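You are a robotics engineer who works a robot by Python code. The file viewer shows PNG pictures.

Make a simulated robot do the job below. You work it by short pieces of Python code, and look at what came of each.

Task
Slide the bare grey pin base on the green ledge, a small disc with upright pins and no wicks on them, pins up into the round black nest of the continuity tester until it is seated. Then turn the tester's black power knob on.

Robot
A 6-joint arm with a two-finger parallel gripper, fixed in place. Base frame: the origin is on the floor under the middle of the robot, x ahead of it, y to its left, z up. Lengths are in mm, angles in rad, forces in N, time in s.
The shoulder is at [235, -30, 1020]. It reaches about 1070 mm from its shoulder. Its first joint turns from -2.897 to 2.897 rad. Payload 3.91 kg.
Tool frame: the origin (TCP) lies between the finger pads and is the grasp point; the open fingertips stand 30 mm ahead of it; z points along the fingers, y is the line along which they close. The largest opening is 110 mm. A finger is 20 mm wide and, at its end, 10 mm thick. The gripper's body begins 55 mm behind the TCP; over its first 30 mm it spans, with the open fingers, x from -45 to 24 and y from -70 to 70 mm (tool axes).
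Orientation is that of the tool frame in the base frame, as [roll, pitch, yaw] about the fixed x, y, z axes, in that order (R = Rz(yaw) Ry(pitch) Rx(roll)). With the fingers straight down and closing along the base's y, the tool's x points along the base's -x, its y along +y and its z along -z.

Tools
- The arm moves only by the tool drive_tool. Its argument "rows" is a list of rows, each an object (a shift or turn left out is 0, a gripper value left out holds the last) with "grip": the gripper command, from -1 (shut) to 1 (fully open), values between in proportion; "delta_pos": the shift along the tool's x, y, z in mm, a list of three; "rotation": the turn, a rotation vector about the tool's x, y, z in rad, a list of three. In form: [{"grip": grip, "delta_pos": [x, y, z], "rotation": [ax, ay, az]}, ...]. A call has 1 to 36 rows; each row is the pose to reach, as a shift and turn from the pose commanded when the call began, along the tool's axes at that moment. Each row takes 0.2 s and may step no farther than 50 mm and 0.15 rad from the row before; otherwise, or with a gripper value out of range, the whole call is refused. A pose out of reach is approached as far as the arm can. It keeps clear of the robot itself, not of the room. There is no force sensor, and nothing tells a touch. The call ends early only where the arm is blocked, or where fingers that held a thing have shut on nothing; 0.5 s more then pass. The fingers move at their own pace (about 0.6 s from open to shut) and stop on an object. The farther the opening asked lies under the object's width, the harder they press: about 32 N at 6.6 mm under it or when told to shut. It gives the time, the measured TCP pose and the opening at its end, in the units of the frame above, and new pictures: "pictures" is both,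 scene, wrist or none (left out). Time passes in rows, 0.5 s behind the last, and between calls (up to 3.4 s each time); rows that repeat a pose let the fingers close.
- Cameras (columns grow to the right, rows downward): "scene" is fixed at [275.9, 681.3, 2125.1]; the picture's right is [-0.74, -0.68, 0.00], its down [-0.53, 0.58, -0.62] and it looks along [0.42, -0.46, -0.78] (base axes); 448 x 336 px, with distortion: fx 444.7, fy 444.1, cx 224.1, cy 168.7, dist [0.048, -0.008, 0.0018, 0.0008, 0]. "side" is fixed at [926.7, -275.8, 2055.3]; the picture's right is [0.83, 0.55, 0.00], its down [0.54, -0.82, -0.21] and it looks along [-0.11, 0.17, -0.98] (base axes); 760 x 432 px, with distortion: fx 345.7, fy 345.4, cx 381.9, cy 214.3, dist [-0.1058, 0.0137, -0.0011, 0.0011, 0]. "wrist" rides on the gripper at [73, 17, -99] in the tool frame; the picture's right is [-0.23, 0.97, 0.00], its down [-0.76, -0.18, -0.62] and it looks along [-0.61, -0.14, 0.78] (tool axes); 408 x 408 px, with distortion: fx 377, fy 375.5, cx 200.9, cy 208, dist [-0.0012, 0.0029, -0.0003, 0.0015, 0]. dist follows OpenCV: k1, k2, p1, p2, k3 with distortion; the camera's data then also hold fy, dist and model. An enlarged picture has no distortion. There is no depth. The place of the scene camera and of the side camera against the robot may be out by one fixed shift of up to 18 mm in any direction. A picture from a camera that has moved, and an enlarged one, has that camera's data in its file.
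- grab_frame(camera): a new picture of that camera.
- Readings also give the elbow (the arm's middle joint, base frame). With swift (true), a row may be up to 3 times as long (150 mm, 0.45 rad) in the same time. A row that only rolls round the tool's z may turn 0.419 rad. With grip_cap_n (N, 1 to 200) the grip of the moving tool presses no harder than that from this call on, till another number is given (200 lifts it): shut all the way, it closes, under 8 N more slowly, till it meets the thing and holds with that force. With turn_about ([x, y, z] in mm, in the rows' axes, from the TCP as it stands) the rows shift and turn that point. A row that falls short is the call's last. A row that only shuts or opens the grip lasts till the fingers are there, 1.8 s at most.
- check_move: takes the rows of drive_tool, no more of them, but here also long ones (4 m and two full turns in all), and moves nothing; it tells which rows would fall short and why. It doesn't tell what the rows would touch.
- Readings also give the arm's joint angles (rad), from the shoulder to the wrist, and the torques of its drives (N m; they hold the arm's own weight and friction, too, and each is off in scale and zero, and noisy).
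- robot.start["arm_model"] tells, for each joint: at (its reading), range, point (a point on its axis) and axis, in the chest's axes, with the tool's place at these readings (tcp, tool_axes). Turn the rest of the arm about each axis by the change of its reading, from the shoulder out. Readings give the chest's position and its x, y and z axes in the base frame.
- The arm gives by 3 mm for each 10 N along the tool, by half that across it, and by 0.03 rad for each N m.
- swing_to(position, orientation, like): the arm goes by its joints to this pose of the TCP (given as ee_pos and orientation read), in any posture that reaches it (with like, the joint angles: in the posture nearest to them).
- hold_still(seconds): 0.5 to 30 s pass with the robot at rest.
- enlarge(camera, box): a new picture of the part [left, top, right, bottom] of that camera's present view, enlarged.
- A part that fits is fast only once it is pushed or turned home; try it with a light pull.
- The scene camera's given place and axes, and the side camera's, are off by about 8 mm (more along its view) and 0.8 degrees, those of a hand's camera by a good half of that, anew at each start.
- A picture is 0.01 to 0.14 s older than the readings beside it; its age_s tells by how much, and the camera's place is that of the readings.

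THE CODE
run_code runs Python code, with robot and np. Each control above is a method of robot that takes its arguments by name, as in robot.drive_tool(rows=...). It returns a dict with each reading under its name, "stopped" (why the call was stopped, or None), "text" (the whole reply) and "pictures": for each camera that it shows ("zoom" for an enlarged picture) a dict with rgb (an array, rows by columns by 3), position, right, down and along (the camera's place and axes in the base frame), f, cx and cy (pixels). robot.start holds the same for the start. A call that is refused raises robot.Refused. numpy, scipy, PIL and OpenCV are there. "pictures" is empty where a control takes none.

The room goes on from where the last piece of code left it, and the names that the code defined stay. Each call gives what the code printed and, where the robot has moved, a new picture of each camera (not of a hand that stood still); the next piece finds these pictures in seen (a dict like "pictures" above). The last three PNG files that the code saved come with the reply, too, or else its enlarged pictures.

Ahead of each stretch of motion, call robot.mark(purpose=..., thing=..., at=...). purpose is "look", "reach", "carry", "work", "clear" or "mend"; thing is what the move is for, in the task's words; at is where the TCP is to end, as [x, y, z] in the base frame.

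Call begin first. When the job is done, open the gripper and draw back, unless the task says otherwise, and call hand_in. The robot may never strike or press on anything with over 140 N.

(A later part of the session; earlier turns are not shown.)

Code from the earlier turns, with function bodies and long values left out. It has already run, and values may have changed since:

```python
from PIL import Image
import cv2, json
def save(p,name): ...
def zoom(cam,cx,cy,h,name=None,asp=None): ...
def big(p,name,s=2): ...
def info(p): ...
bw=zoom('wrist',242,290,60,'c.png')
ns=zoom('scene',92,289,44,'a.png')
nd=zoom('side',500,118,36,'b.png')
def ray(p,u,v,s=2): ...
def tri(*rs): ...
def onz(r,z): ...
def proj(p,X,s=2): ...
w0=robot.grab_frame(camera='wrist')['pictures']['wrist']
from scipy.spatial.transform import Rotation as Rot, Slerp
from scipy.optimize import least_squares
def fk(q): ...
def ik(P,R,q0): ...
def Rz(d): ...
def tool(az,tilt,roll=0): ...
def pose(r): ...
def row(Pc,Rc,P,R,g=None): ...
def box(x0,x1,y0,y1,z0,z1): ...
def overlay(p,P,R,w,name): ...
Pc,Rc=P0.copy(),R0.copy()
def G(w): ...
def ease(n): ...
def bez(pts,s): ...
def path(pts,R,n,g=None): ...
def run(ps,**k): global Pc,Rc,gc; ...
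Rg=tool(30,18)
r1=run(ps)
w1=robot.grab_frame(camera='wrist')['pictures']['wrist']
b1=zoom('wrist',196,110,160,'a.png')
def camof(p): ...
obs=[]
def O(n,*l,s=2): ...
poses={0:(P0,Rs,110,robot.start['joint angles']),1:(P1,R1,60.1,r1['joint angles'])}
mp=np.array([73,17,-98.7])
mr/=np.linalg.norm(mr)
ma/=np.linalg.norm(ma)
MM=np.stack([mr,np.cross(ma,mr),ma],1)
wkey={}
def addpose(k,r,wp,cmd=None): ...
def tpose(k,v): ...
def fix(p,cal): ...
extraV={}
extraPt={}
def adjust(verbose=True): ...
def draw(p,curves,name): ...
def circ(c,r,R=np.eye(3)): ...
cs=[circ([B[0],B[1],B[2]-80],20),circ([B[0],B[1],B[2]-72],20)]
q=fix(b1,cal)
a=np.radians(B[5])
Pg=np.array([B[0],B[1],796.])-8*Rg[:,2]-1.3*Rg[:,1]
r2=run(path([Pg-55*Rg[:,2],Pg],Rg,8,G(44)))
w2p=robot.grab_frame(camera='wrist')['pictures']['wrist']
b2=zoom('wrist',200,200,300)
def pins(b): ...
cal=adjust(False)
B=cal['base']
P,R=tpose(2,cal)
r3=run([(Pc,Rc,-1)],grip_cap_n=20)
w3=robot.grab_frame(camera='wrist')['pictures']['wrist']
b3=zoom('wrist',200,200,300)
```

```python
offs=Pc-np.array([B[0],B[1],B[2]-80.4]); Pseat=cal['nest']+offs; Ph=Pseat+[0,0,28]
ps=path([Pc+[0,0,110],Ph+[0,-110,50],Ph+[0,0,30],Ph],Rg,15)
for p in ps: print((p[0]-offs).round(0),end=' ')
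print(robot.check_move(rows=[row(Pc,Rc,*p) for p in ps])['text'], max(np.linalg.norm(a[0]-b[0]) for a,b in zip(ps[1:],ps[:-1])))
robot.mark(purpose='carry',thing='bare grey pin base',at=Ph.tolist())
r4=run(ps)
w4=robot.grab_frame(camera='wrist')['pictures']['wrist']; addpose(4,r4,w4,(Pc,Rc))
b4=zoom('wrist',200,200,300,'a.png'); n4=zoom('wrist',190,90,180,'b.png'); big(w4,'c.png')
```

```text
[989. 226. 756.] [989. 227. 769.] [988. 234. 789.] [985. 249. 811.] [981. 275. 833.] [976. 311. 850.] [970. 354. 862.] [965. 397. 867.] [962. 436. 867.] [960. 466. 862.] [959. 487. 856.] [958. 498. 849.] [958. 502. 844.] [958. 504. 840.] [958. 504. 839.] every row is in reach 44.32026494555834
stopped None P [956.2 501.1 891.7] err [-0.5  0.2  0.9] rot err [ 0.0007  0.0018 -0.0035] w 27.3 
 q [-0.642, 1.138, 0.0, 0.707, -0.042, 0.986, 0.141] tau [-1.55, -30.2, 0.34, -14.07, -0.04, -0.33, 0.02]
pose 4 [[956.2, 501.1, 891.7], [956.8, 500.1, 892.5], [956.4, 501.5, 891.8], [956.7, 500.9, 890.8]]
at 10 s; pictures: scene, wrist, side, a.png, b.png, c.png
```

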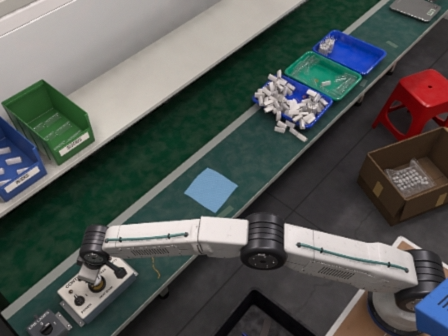

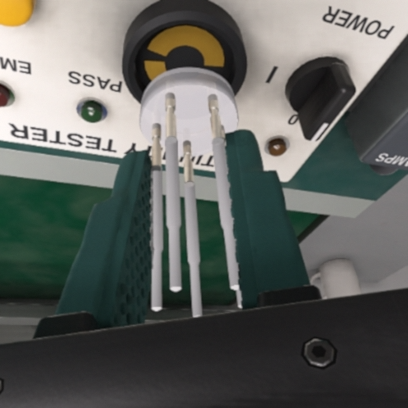

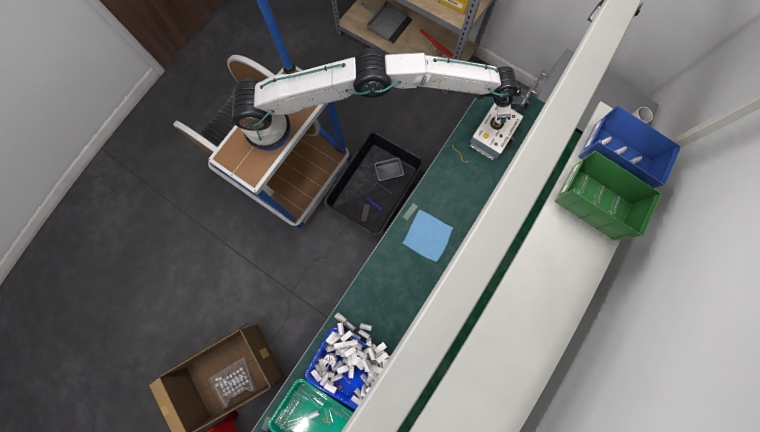

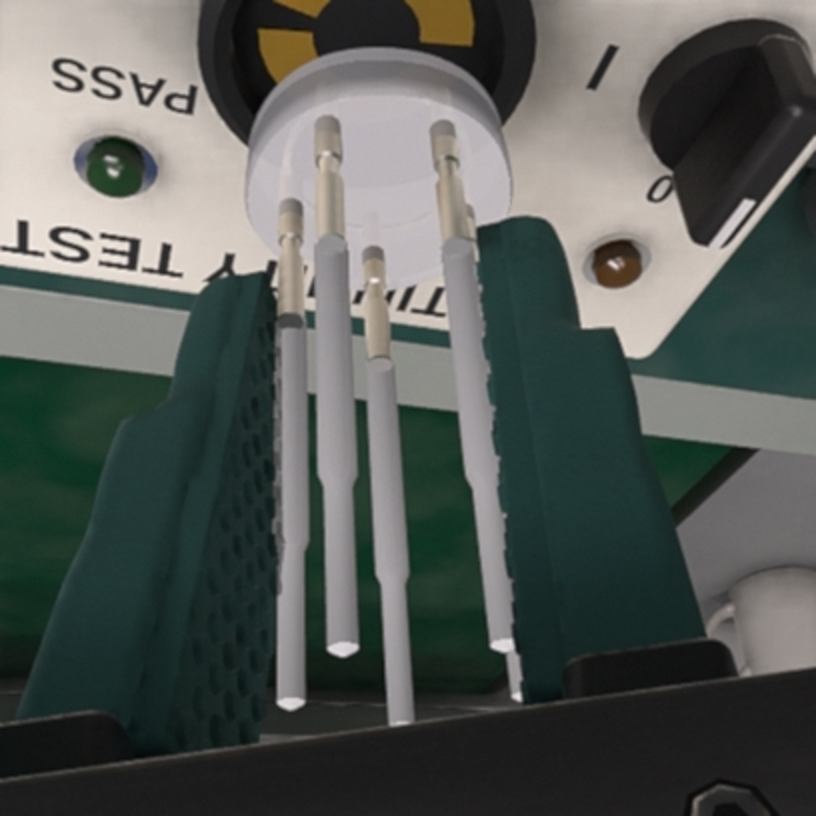

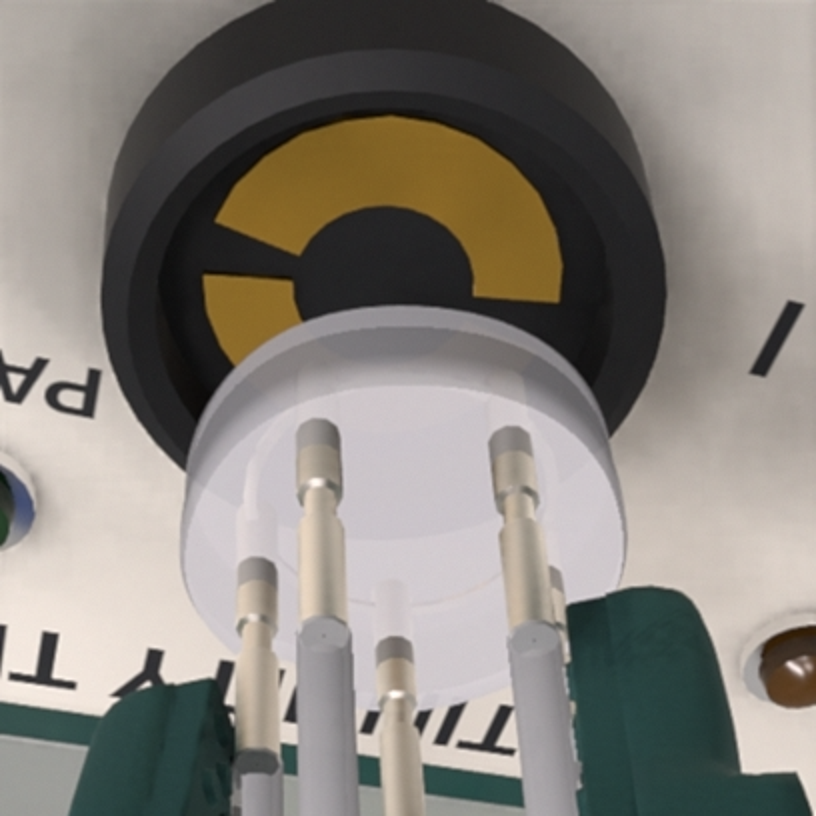

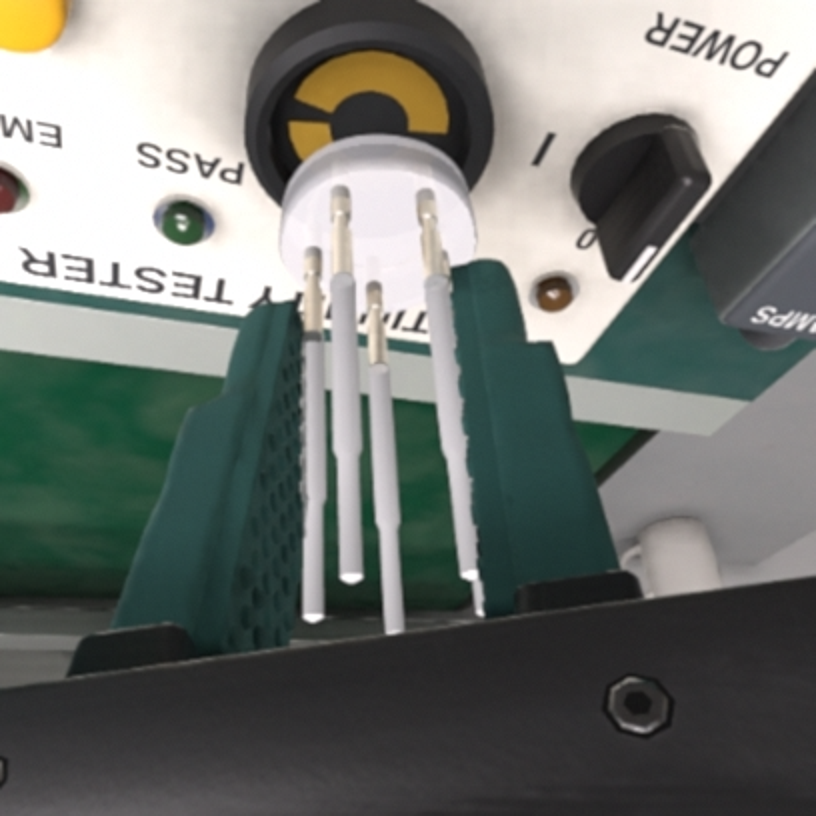

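```python
# gold sector corners: (side x, side y, outer?)
extraV['gold']=(np.array([17.5,8.7,8.,0.]),[3,3,5,5])
def gold(n,v):
    g=v['gold']; r=g[0] if n[3] else g[1]; h=np.radians(g[2])
    return v['nest']+Rz(g[3])@np.array([n[1]*r*np.sin(h),n[2]*r*np.cos(h),0])
extraPt['gold']=gold
O(('gold',-1,-1,1),(n4,215,221),(nd,612,631),(ns,600,207))
O(('gold',-1,-1,0),(n4,299,256),(nd,644,596),(ns,561,232))
O(('gold',1,-1,1),(n4,204,274),(nd,640,649),(ns,581,189))
O(('gold',1,-1,0),(n4,294,280),(nd,658,605),(ns,552,223))
O(('gold',-1,1,1),(n4,560,303),(nd,711,478),(ns,464,328))
O(('gold',-1,1,0),(n4,472,296),(nd,694,519),(ns,493,292))
O('I',(n4,777,339)); O('amber',(b4,617,263),s=4); O('green',(b4,115,166),s=4); O('mark',(b4,732,223))
cal=adjust()
k4=zoom('wrist',318,100,120,'c.png')
n4s=zoom('scene',92,283,44,'a.png'); n4d=zoom('side',501,117,36,'b.png')
```

```text
scene [ 5.8 -6.1 14.  -4.5  6.4 12.7] +- [2.5 3.6 3.1 2.5 2.  1.6]
side [-7.8  6.7 -4.7  0.9  4.3 -1.1] +- [3.4 4.1 4.1 3.1 2.8 2.1]
wrist [ 2.9 -4.9  4.4 -2.8  4.8 -1.3] +- [0.3 0.4 0.7 2.  1.8 1.3]
base [989.4 225.6 831.7 779.2  13.4 299.8] +- [0.8 0.4 0.8 0.9 0.1 0.2]
fin [ 9.7  0.8 29.8] +- [0.1 0.2 0.4]
hub [40.4] +- [1.3]
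led [  7.2 -56.4 -86.4] +- [1.1 1.6 5.1]
gold [17.6  8.9  9.4 -0.1] +- [0.1 0.1 0.3 0.4]
('pose', 0) [ 0.1  0.2  0.  -0.5 -0.3  0.4] +- [0.6 0.5 0.6 1.4 1.3 1.3]
('pose', 1) [0.2 0.4 0.3 0.  0.2 0.2] +- [0.5 0.4 0.5 1.3 1.3 1.3]
('pose', 2) [-0.  -0.5 -0.4  0.2  0.  -0.1] +- [0.5 0.5 0.5 1.5 1.5 1.5]
('pose', 3) [ 0.  0. -0.  0.  0. -0.] +- [0.6 0.6 0.6 1.5 1.5 1.5]
('pose', 4) [-0.2 -0.1  0.1  0.1  0.  -0.2] +- [0.5 0.5 0.5 1.5 1.5 1.4]
fc_far [1025.1  385.6  752.4] +- [0.9 0.6 1. ]
fc_near [915.5 385.8 752. ] +- [1.  0.6 1.2]
sc_far [1013.3  391.5  753.1] +- [0.9 0.6 1. ]
sc_near [927.1 391.5 753.3] +- [0.9 0.6 1.1]
red [998.3 423.6 808.2] +- [1.1 0.7 1.2]
green [998.1 466.6 808.8] +- [0.9 0.6 1. ]
yellow [948.9 431.3 811.1] +- [1.  0.6 1.1]
wire [943.1 329.1 752.2] +- [0.9 0.8 1.3]
nest [958.5 503.8 810.3] +- [0.8 0.6 0.9]
mark [965.6 572.  829.9] +- [0.8 0.8 1.1]
I [957.1 547.1 805.4] +- [0.8 0.7 1.1]
amber [1000.6  571.6  808. ] +- [0.9 0.8 1.2]
at 10 s; pictures: c.png, a.png, b.png
```

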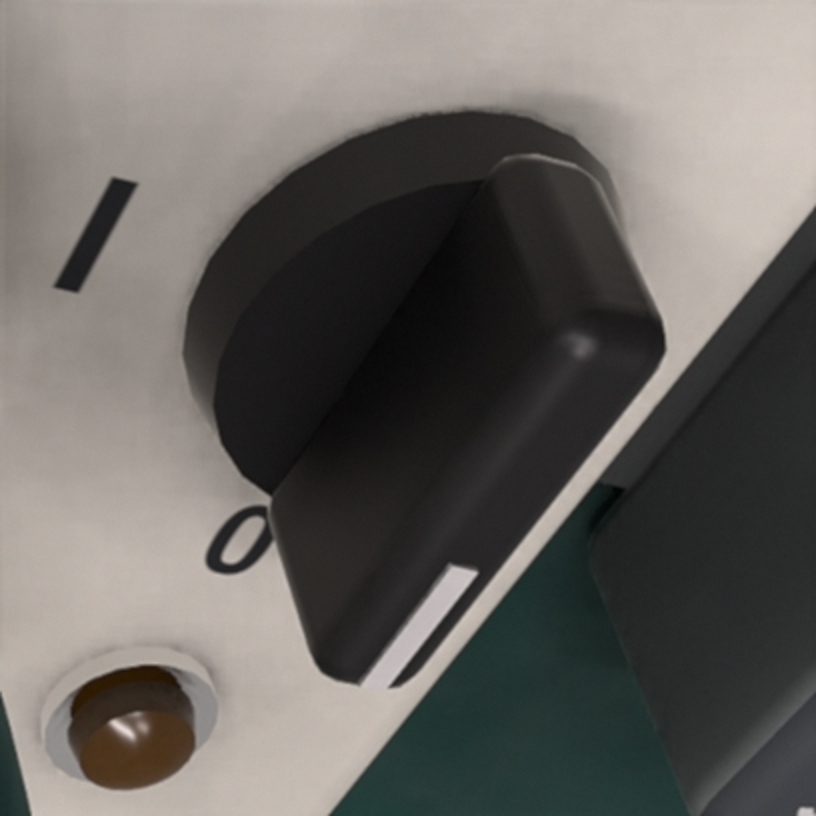

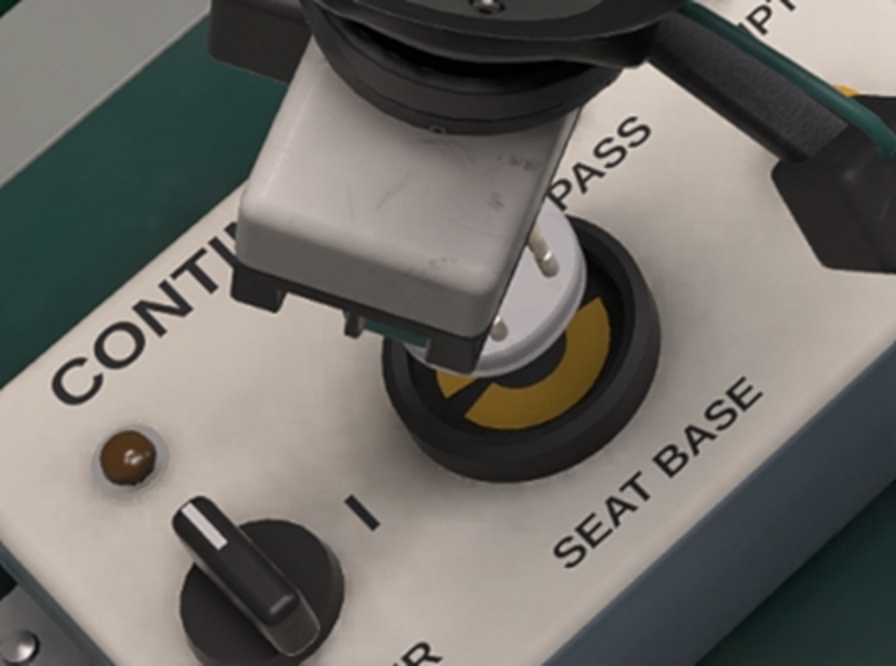

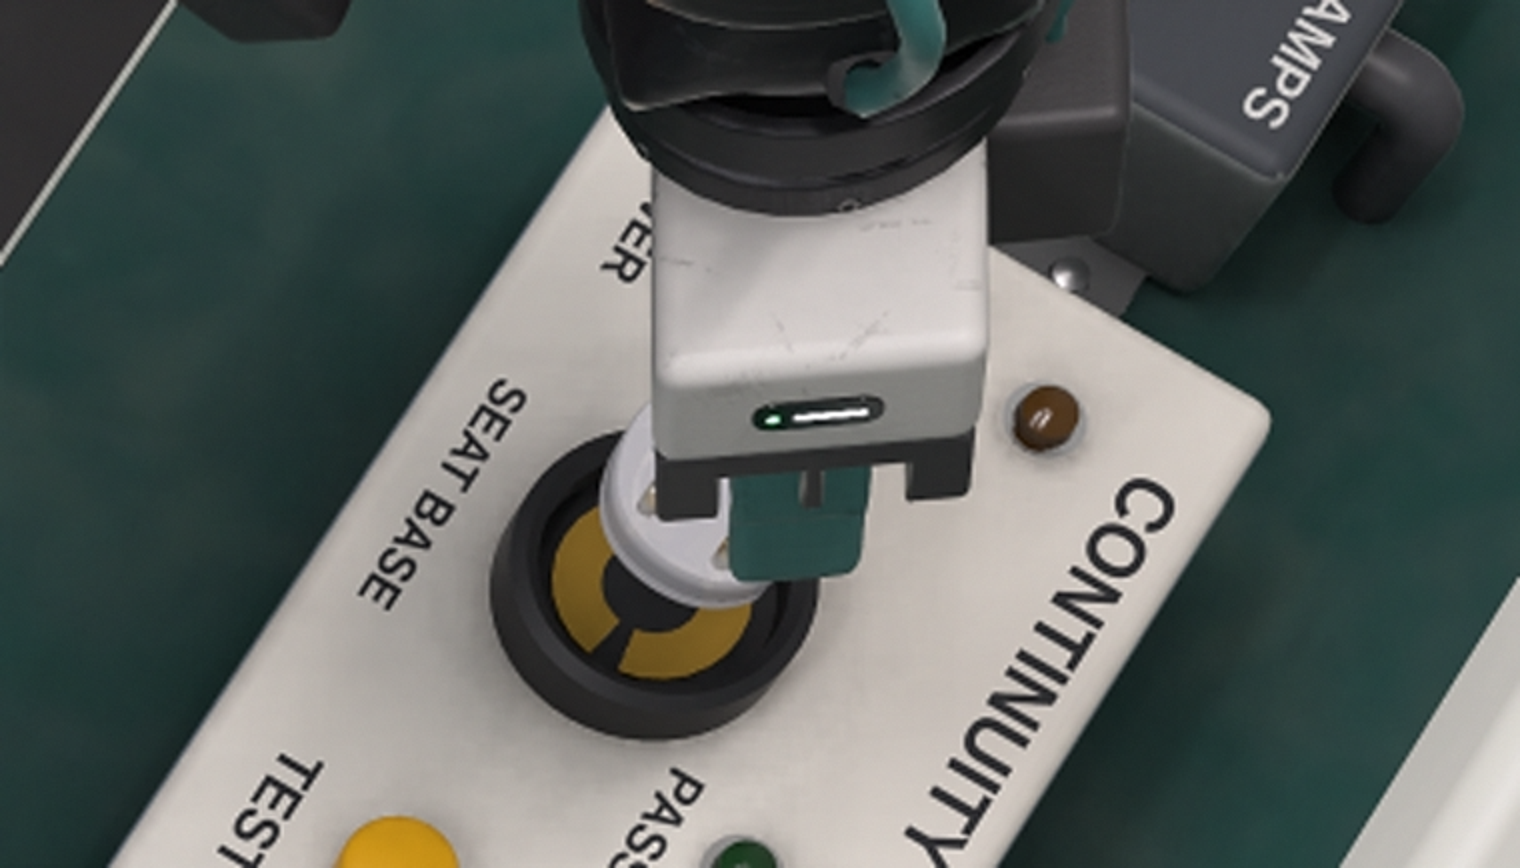

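```python
O(('led',4),(n4d,773,419)); cal=adjust(False); B=cal['base']; N=cal['nest']
P,R=tpose(2,cal); bt=R.T@(np.array([B[0],B[1],B[2]-80.4])-P)
P,R=tpose(4,cal); bb=P+R@bt; print('base bottom',bb.round(2),'nest',N.round(2),'diff',(bb-N).round(2))
cs=[circ(bb,18.5),circ(bb+[0,0,8.5],19.2),circ(N,21.5),circ(N+[0,0,7],21.5),circ(N+[0,0,8],27),circ(N+[0,0,-5],27)]
draw(n4,cs,'a.png');draw(n4s,cs,'b.png');draw(n4d,cs,'c.png')
```

```text
base bottom [958.72 503.92 839.34] nest [958.49 503.79 810.3 ] diff [ 0.23  0.13 29.04]
at 10 s; pictures: a.png, b.png, c.png
```

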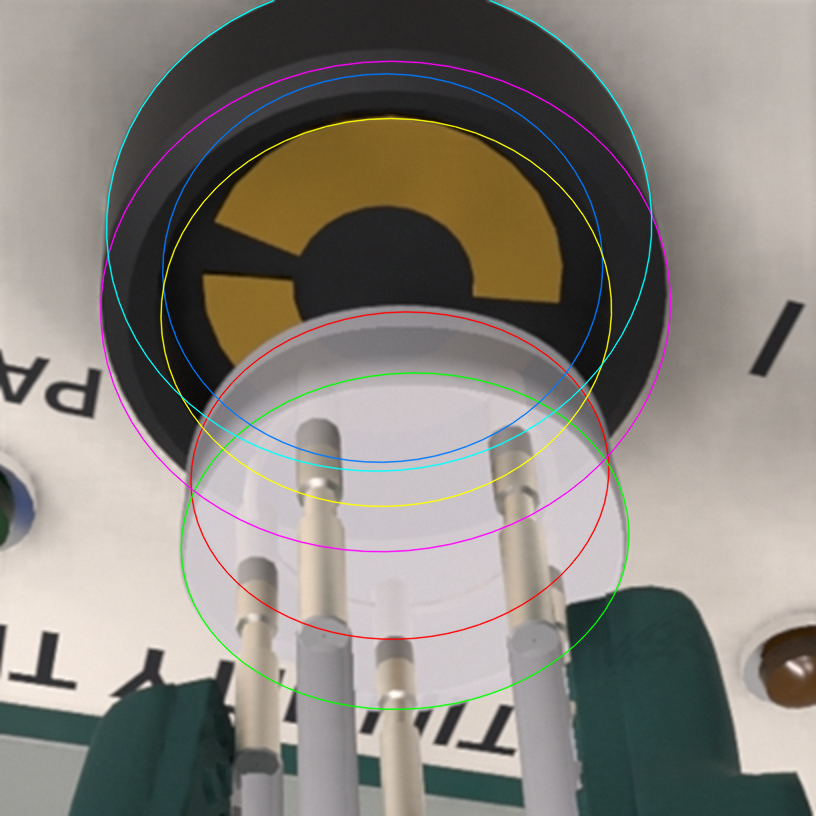

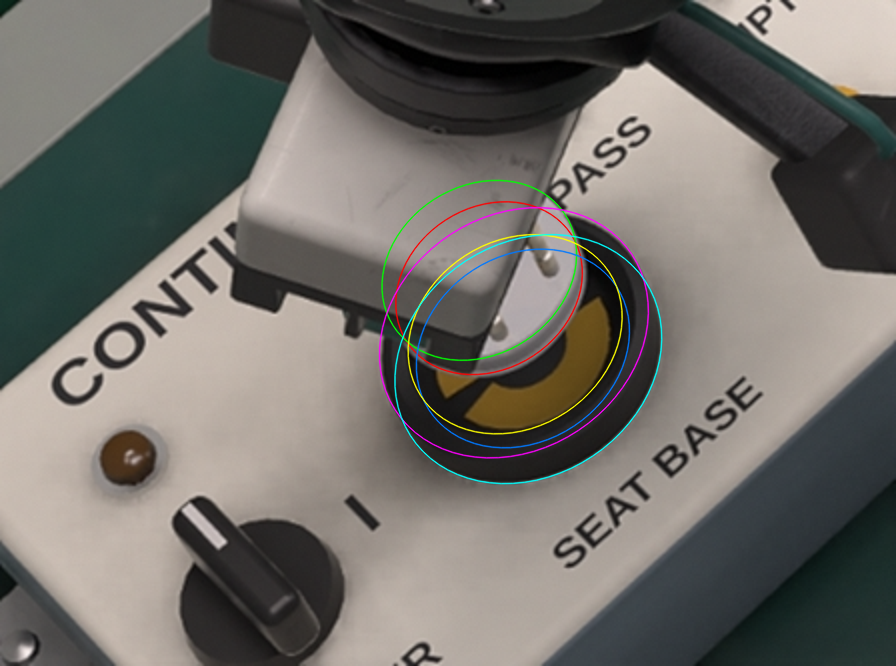

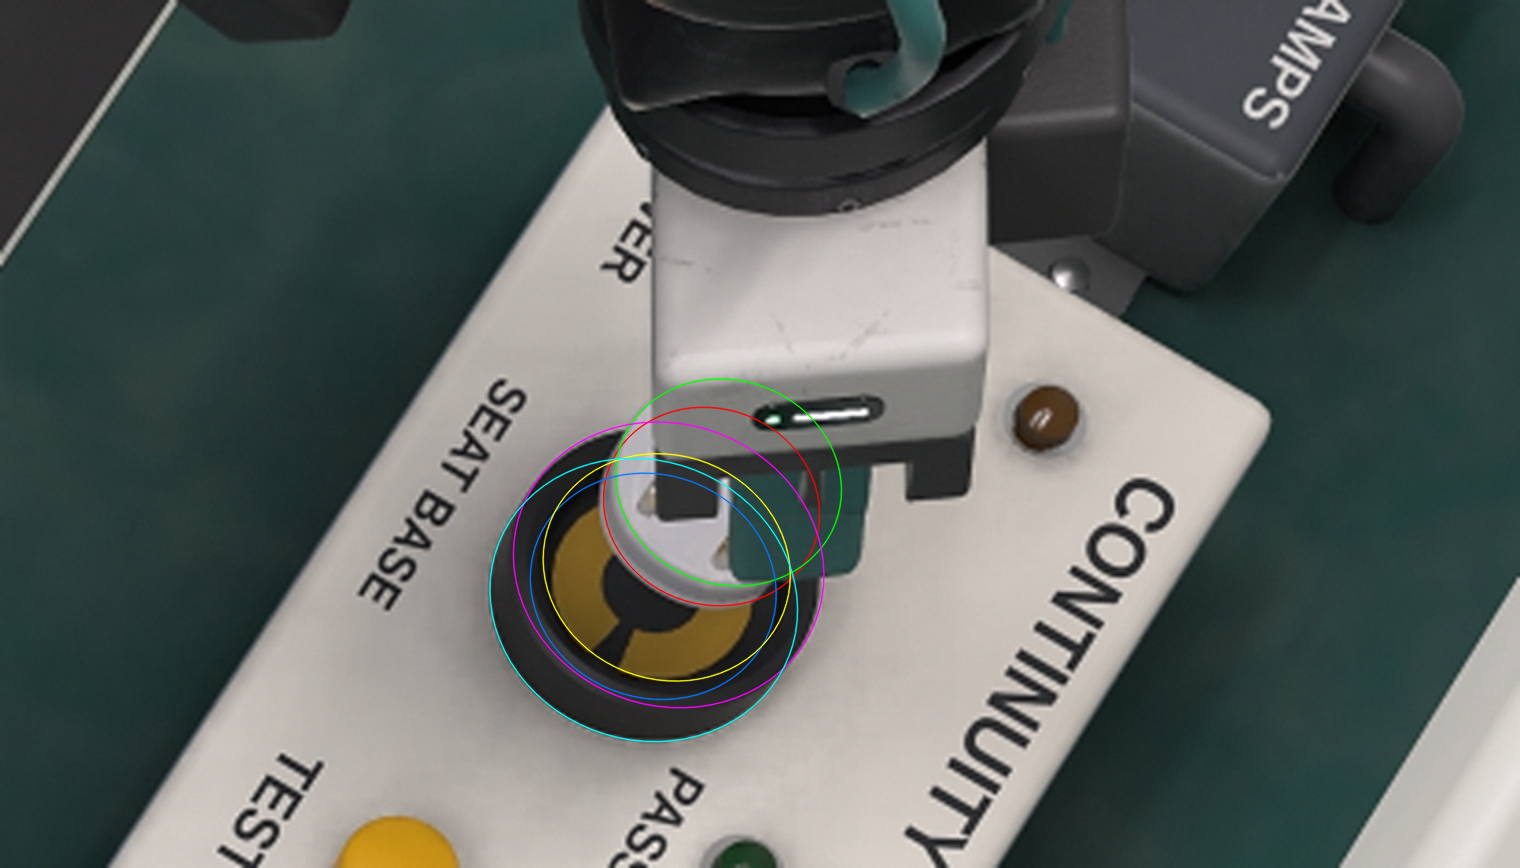

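```python
Pseat=Pc+np.array([0,0,-29.0]); Pp=Pseat+[0,0,-3.0]
robot.mark(purpose='carry',thing='bare grey pin base into the round black nest',at=Pp.tolist())
ps=[(Pc+(Pp-Pc)*s,Rg,-1) for s in (.15,.4,.6,.75,.86,.94,1)]
r5=run(ps)
w5=robot.grab_frame(camera='wrist')['pictures']['wrist']; addpose(5,r5,w5)
n5=zoom('wrist',190,110,180); b5=zoom('wrist',200,200,300,'b.png'); n5d=zoom('side',501,119,36)
cs=[circ(N+[0,0,8.5],19.2),circ(N+[0,0,-5],27)]
draw(n5,cs,'a.png'); draw(n5d,cs,'c.png')
```

```text
stopped None P [957.  501.9 862.6] err [0.3 1.  3.8] rot err [ 0.0026  0.0005 -0.0042] w 27.3 
 q [-0.644, 1.164, 0.0, 0.723, -0.045, 0.942, 0.145] tau [-1.52, -26.36, 0.16, -10.65, -0.11, -0.5, 0.11]
pose 5 [[957.0, 501.9, 862.6], [956.2, 501.5, 864.2], [955.2, 501.5, 862.5]]
at 12 s; pictures: scene, wrist, side, b.png, a.png, c.png
```

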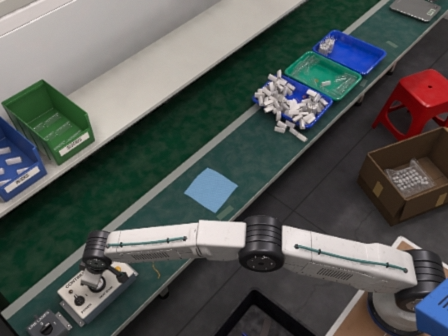

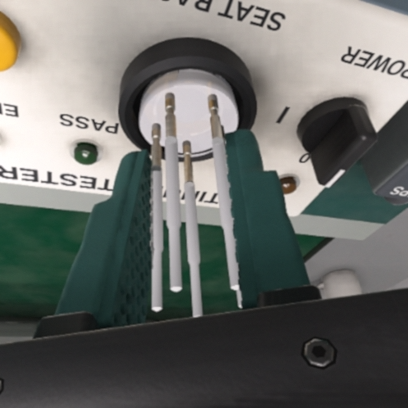

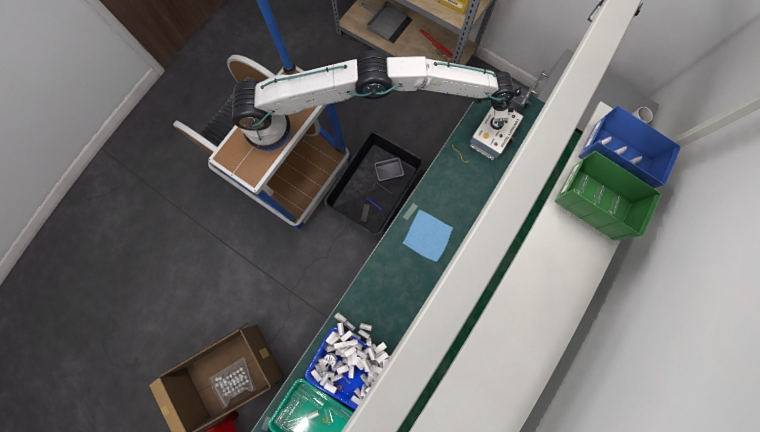

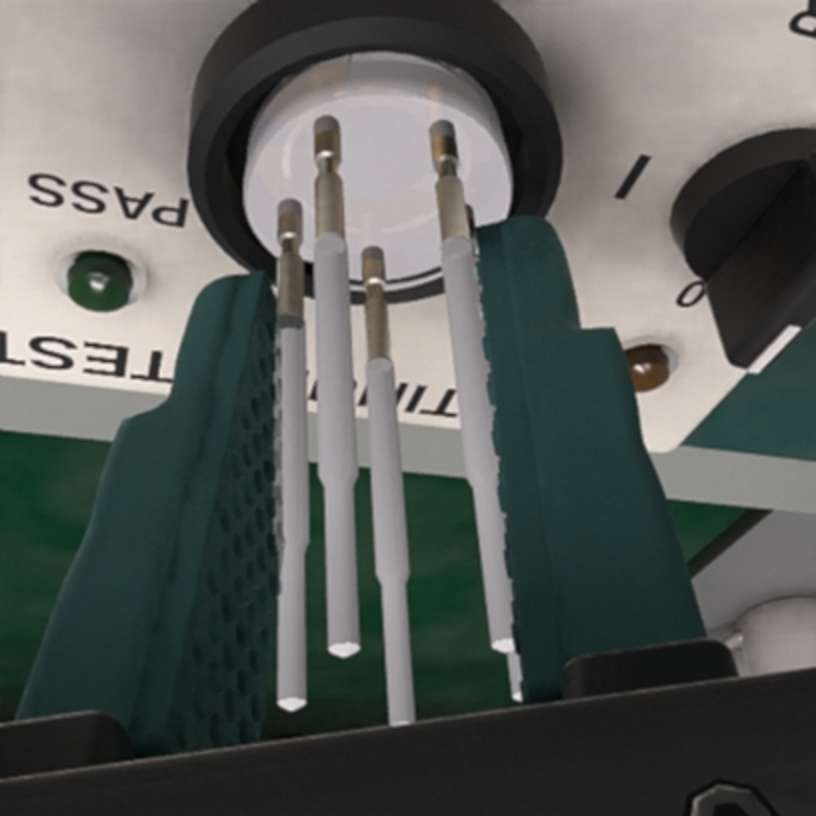

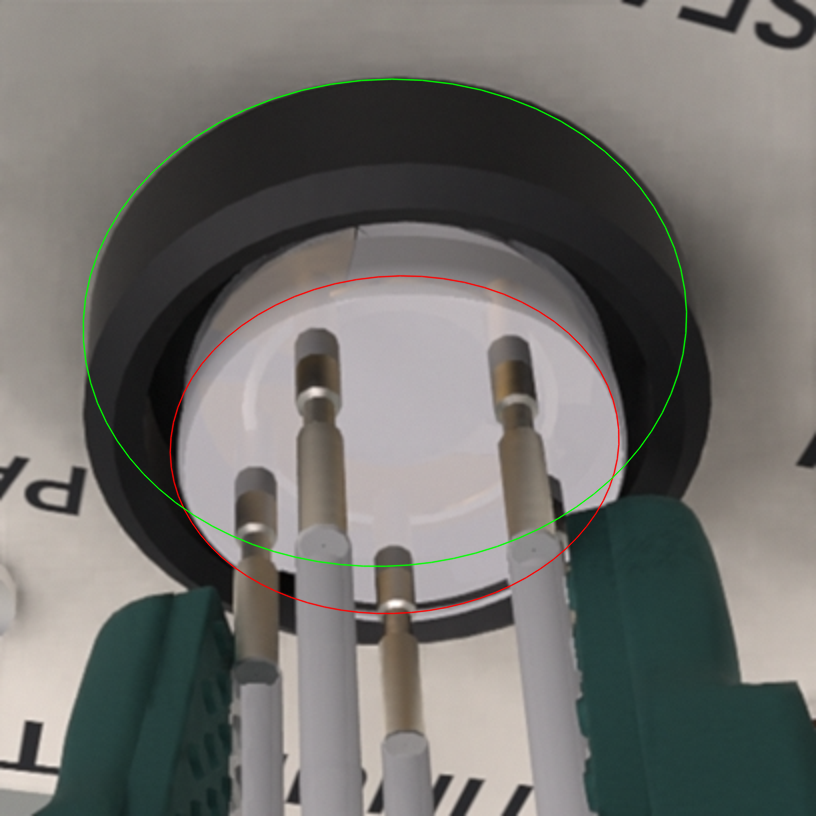

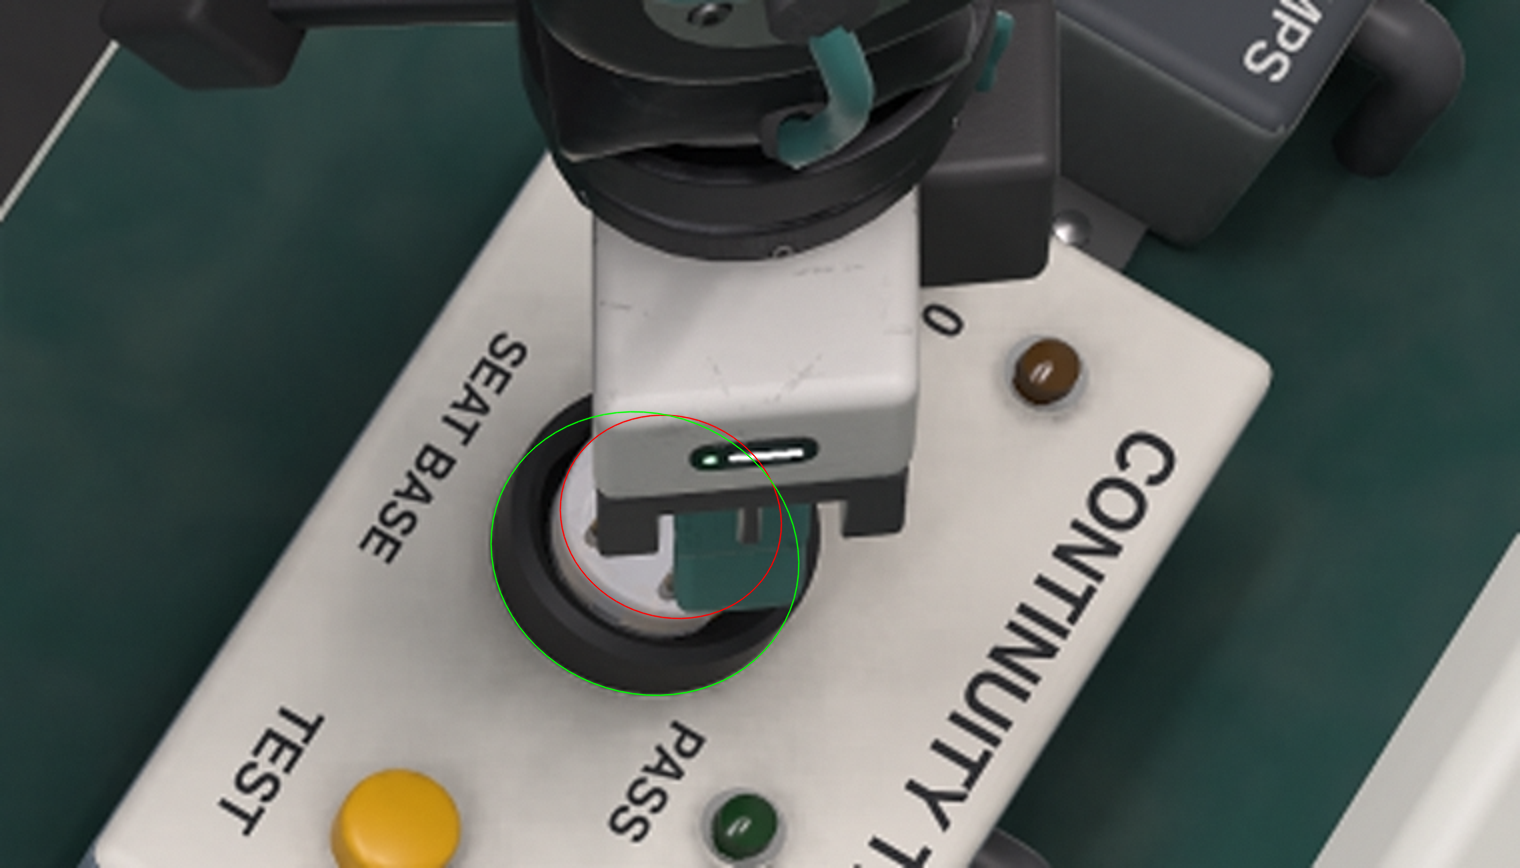

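```python
robot.mark(purpose='work',thing='pin base in the nest: press home and try with a light pull',at=(Pseat+[0,0,2]).tolist())
r6a=run([(Pseat+[0,0,-5],Rg,-1),(Pseat+[0,0,-6.5],Rg,-1)])
w6a=robot.grab_frame(camera='wrist')['pictures']['wrist']; n6a=zoom('wrist',190,110,180,'a.png')
r6=run([(Pseat+[0,0,-2],Rg,-1),(Pseat+[0,0,.5],Rg,-1),(Pseat+[0,0,2],Rg,-1)])
n6=zoom('wrist',190,110,180,'b.png')
def shift(a,b,x0,y0,x1,y1,m=20):
    A=cv2.cvtColor(a['rgb'].astype(np.uint8),cv2.COLOR_RGB2GRAY);Bq=cv2.cvtColor(b['rgb'].astype(np.uint8),cv2.COLOR_RGB2GRAY)
    A=cv2.resize(A,None,fx=4,fy=4,interpolation=cv2.INTER_CUBIC);Bq=cv2.resize(Bq,None,fx=4,fy=4,interpolation=cv2.INTER_CUBIC)
    x0,y0,x1,y1,m=[2*t for t in (x0,y0,x1,y1,m)]
    r=cv2.matchTemplate(Bq[y0-m:y1+m,x0-m:x1+m],A[y0:y1,x0:x1],cv2.TM_CCOEFF_NORMED); _,s,_,l=cv2.minMaxLoc(r)
    return (l[0]-m)/2,(l[1]-m)/2,round(s,2)
for n in (n6a,n6): print('nest',shift(n5,n,100,50,700,200,40),'pins',shift(n5,n,280,320,560,560))
```

```text
stopped None P [956.8 501.8 862.5] err [0.1 0.9 7.2] rot err [ 0.0049 -0.0016 -0.0049] w 27.3 
 q [-0.642, 1.161, 0.0, 0.731, -0.044, 0.934, 0.143] tau [-0.11, -22.43, 0.22, -6.39, -0.45, 0.18, 0.04]
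stopped None P [955.4 500.9 863.7] err [-1.3  0.  -0.1] rot err [ 0.0007  0.0018 -0.0015] w 27.3 
 q [-0.642, 1.161, 0.0, 0.728, -0.044, 0.944, 0.143] tau [-1.54, -30.63, 0.03, -13.77, 0.03, -0.37, 0.02]
nest (-1.0, 1.5, 1.0) pins (-1.0, 0.5, 1.0)
nest (10.0, 1.0, 1.0) pins (-1.5, 0.5, 0.99)
at 14 s; pictures: scene, wrist, side, a.png, b.png
```

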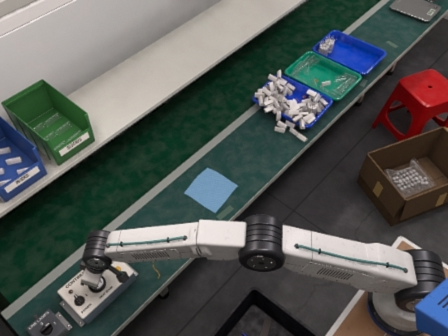

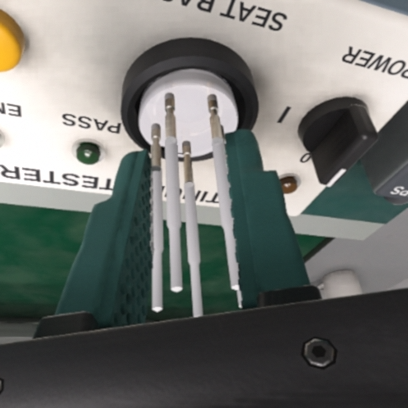

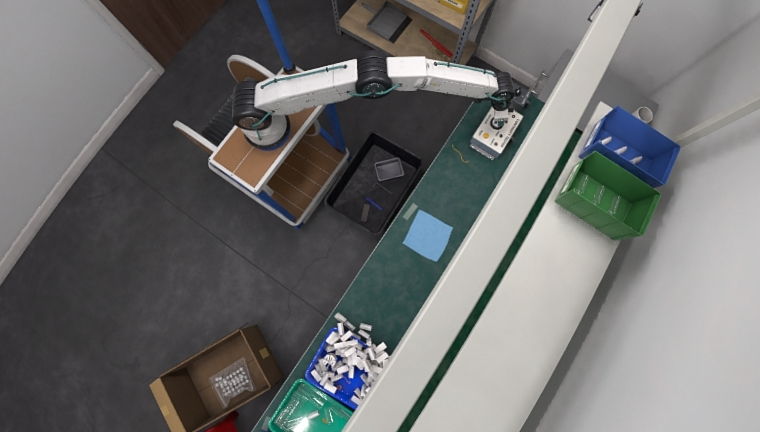

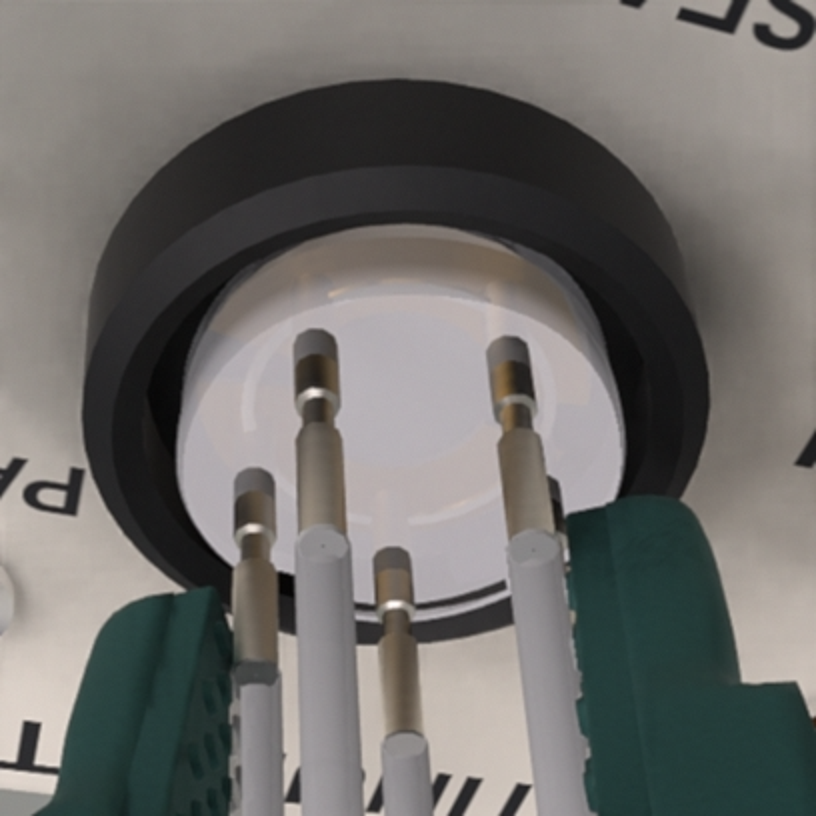

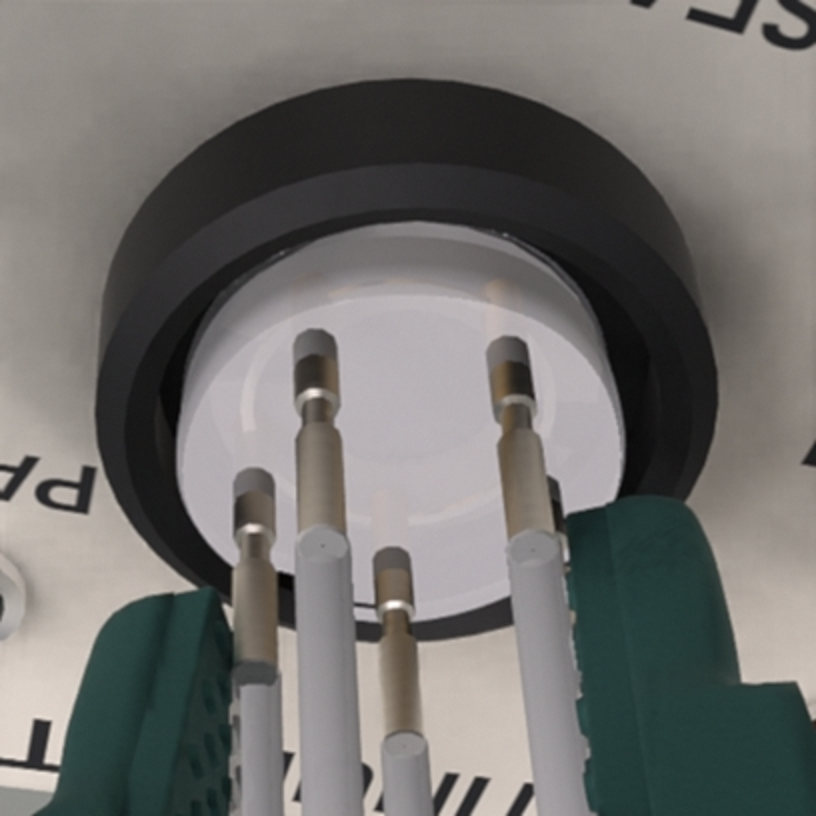

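```python
robot.mark(purpose='work',thing='pin base: lift clear and press home in the round black nest',at=Pseat.tolist())
r7=run([(Pseat+[0,0,z],Rg,-1) for z in (6,10,8,3,-1,-5,-8,-10)],grip_cap_n=30)
w7=robot.grab_frame(camera='wrist')['pictures']['wrist']; addpose(7,r7,w7)
n7=zoom('wrist',190,110,180,'a.png')
print('nest',shift(n5,n7,100,50,700,200,40),'pins',shift(n5,n7,280,320,560,560))
K=np.array([957.0,571.8,805.3])
def bar(th,L=16.5,T=4.5):
    return [K+(Rz(-th)@np.array([[-L,-T,z],[L,-T,z],[L,T,z],[-L,T,z],[-L,-T,z]]).T).T for z in (7.5,24.5)]
cs=[circ(K,16),circ(K+[0,0,7.5],16)]+bar(0)
draw(k4,cs,'b.png'); draw(ns,cs,'c.png')
```

```text
stopped None P [955.6 501.6 863. ] err [-1.1  0.7 11.2] rot err [ 0.0024 -0.003  -0.0028] w 27.4 
 q [-0.644, 1.162, 0.0, 0.728, -0.047, 0.939, 0.145] tau [-1.61, -19.2, 0.12, -5.34, 0.14, -0.24, 0.09]
pose 7 [[955.6, 501.6, 863.0], [956.0, 500.9, 863.8], [954.7, 501.0, 862.6]]
nest (5.5, 4.0, 1.0) pins (-1.5, 0.5, 1.0)
at 16 s; pictures: scene, wrist, side, a.png, b.png, c.png
```

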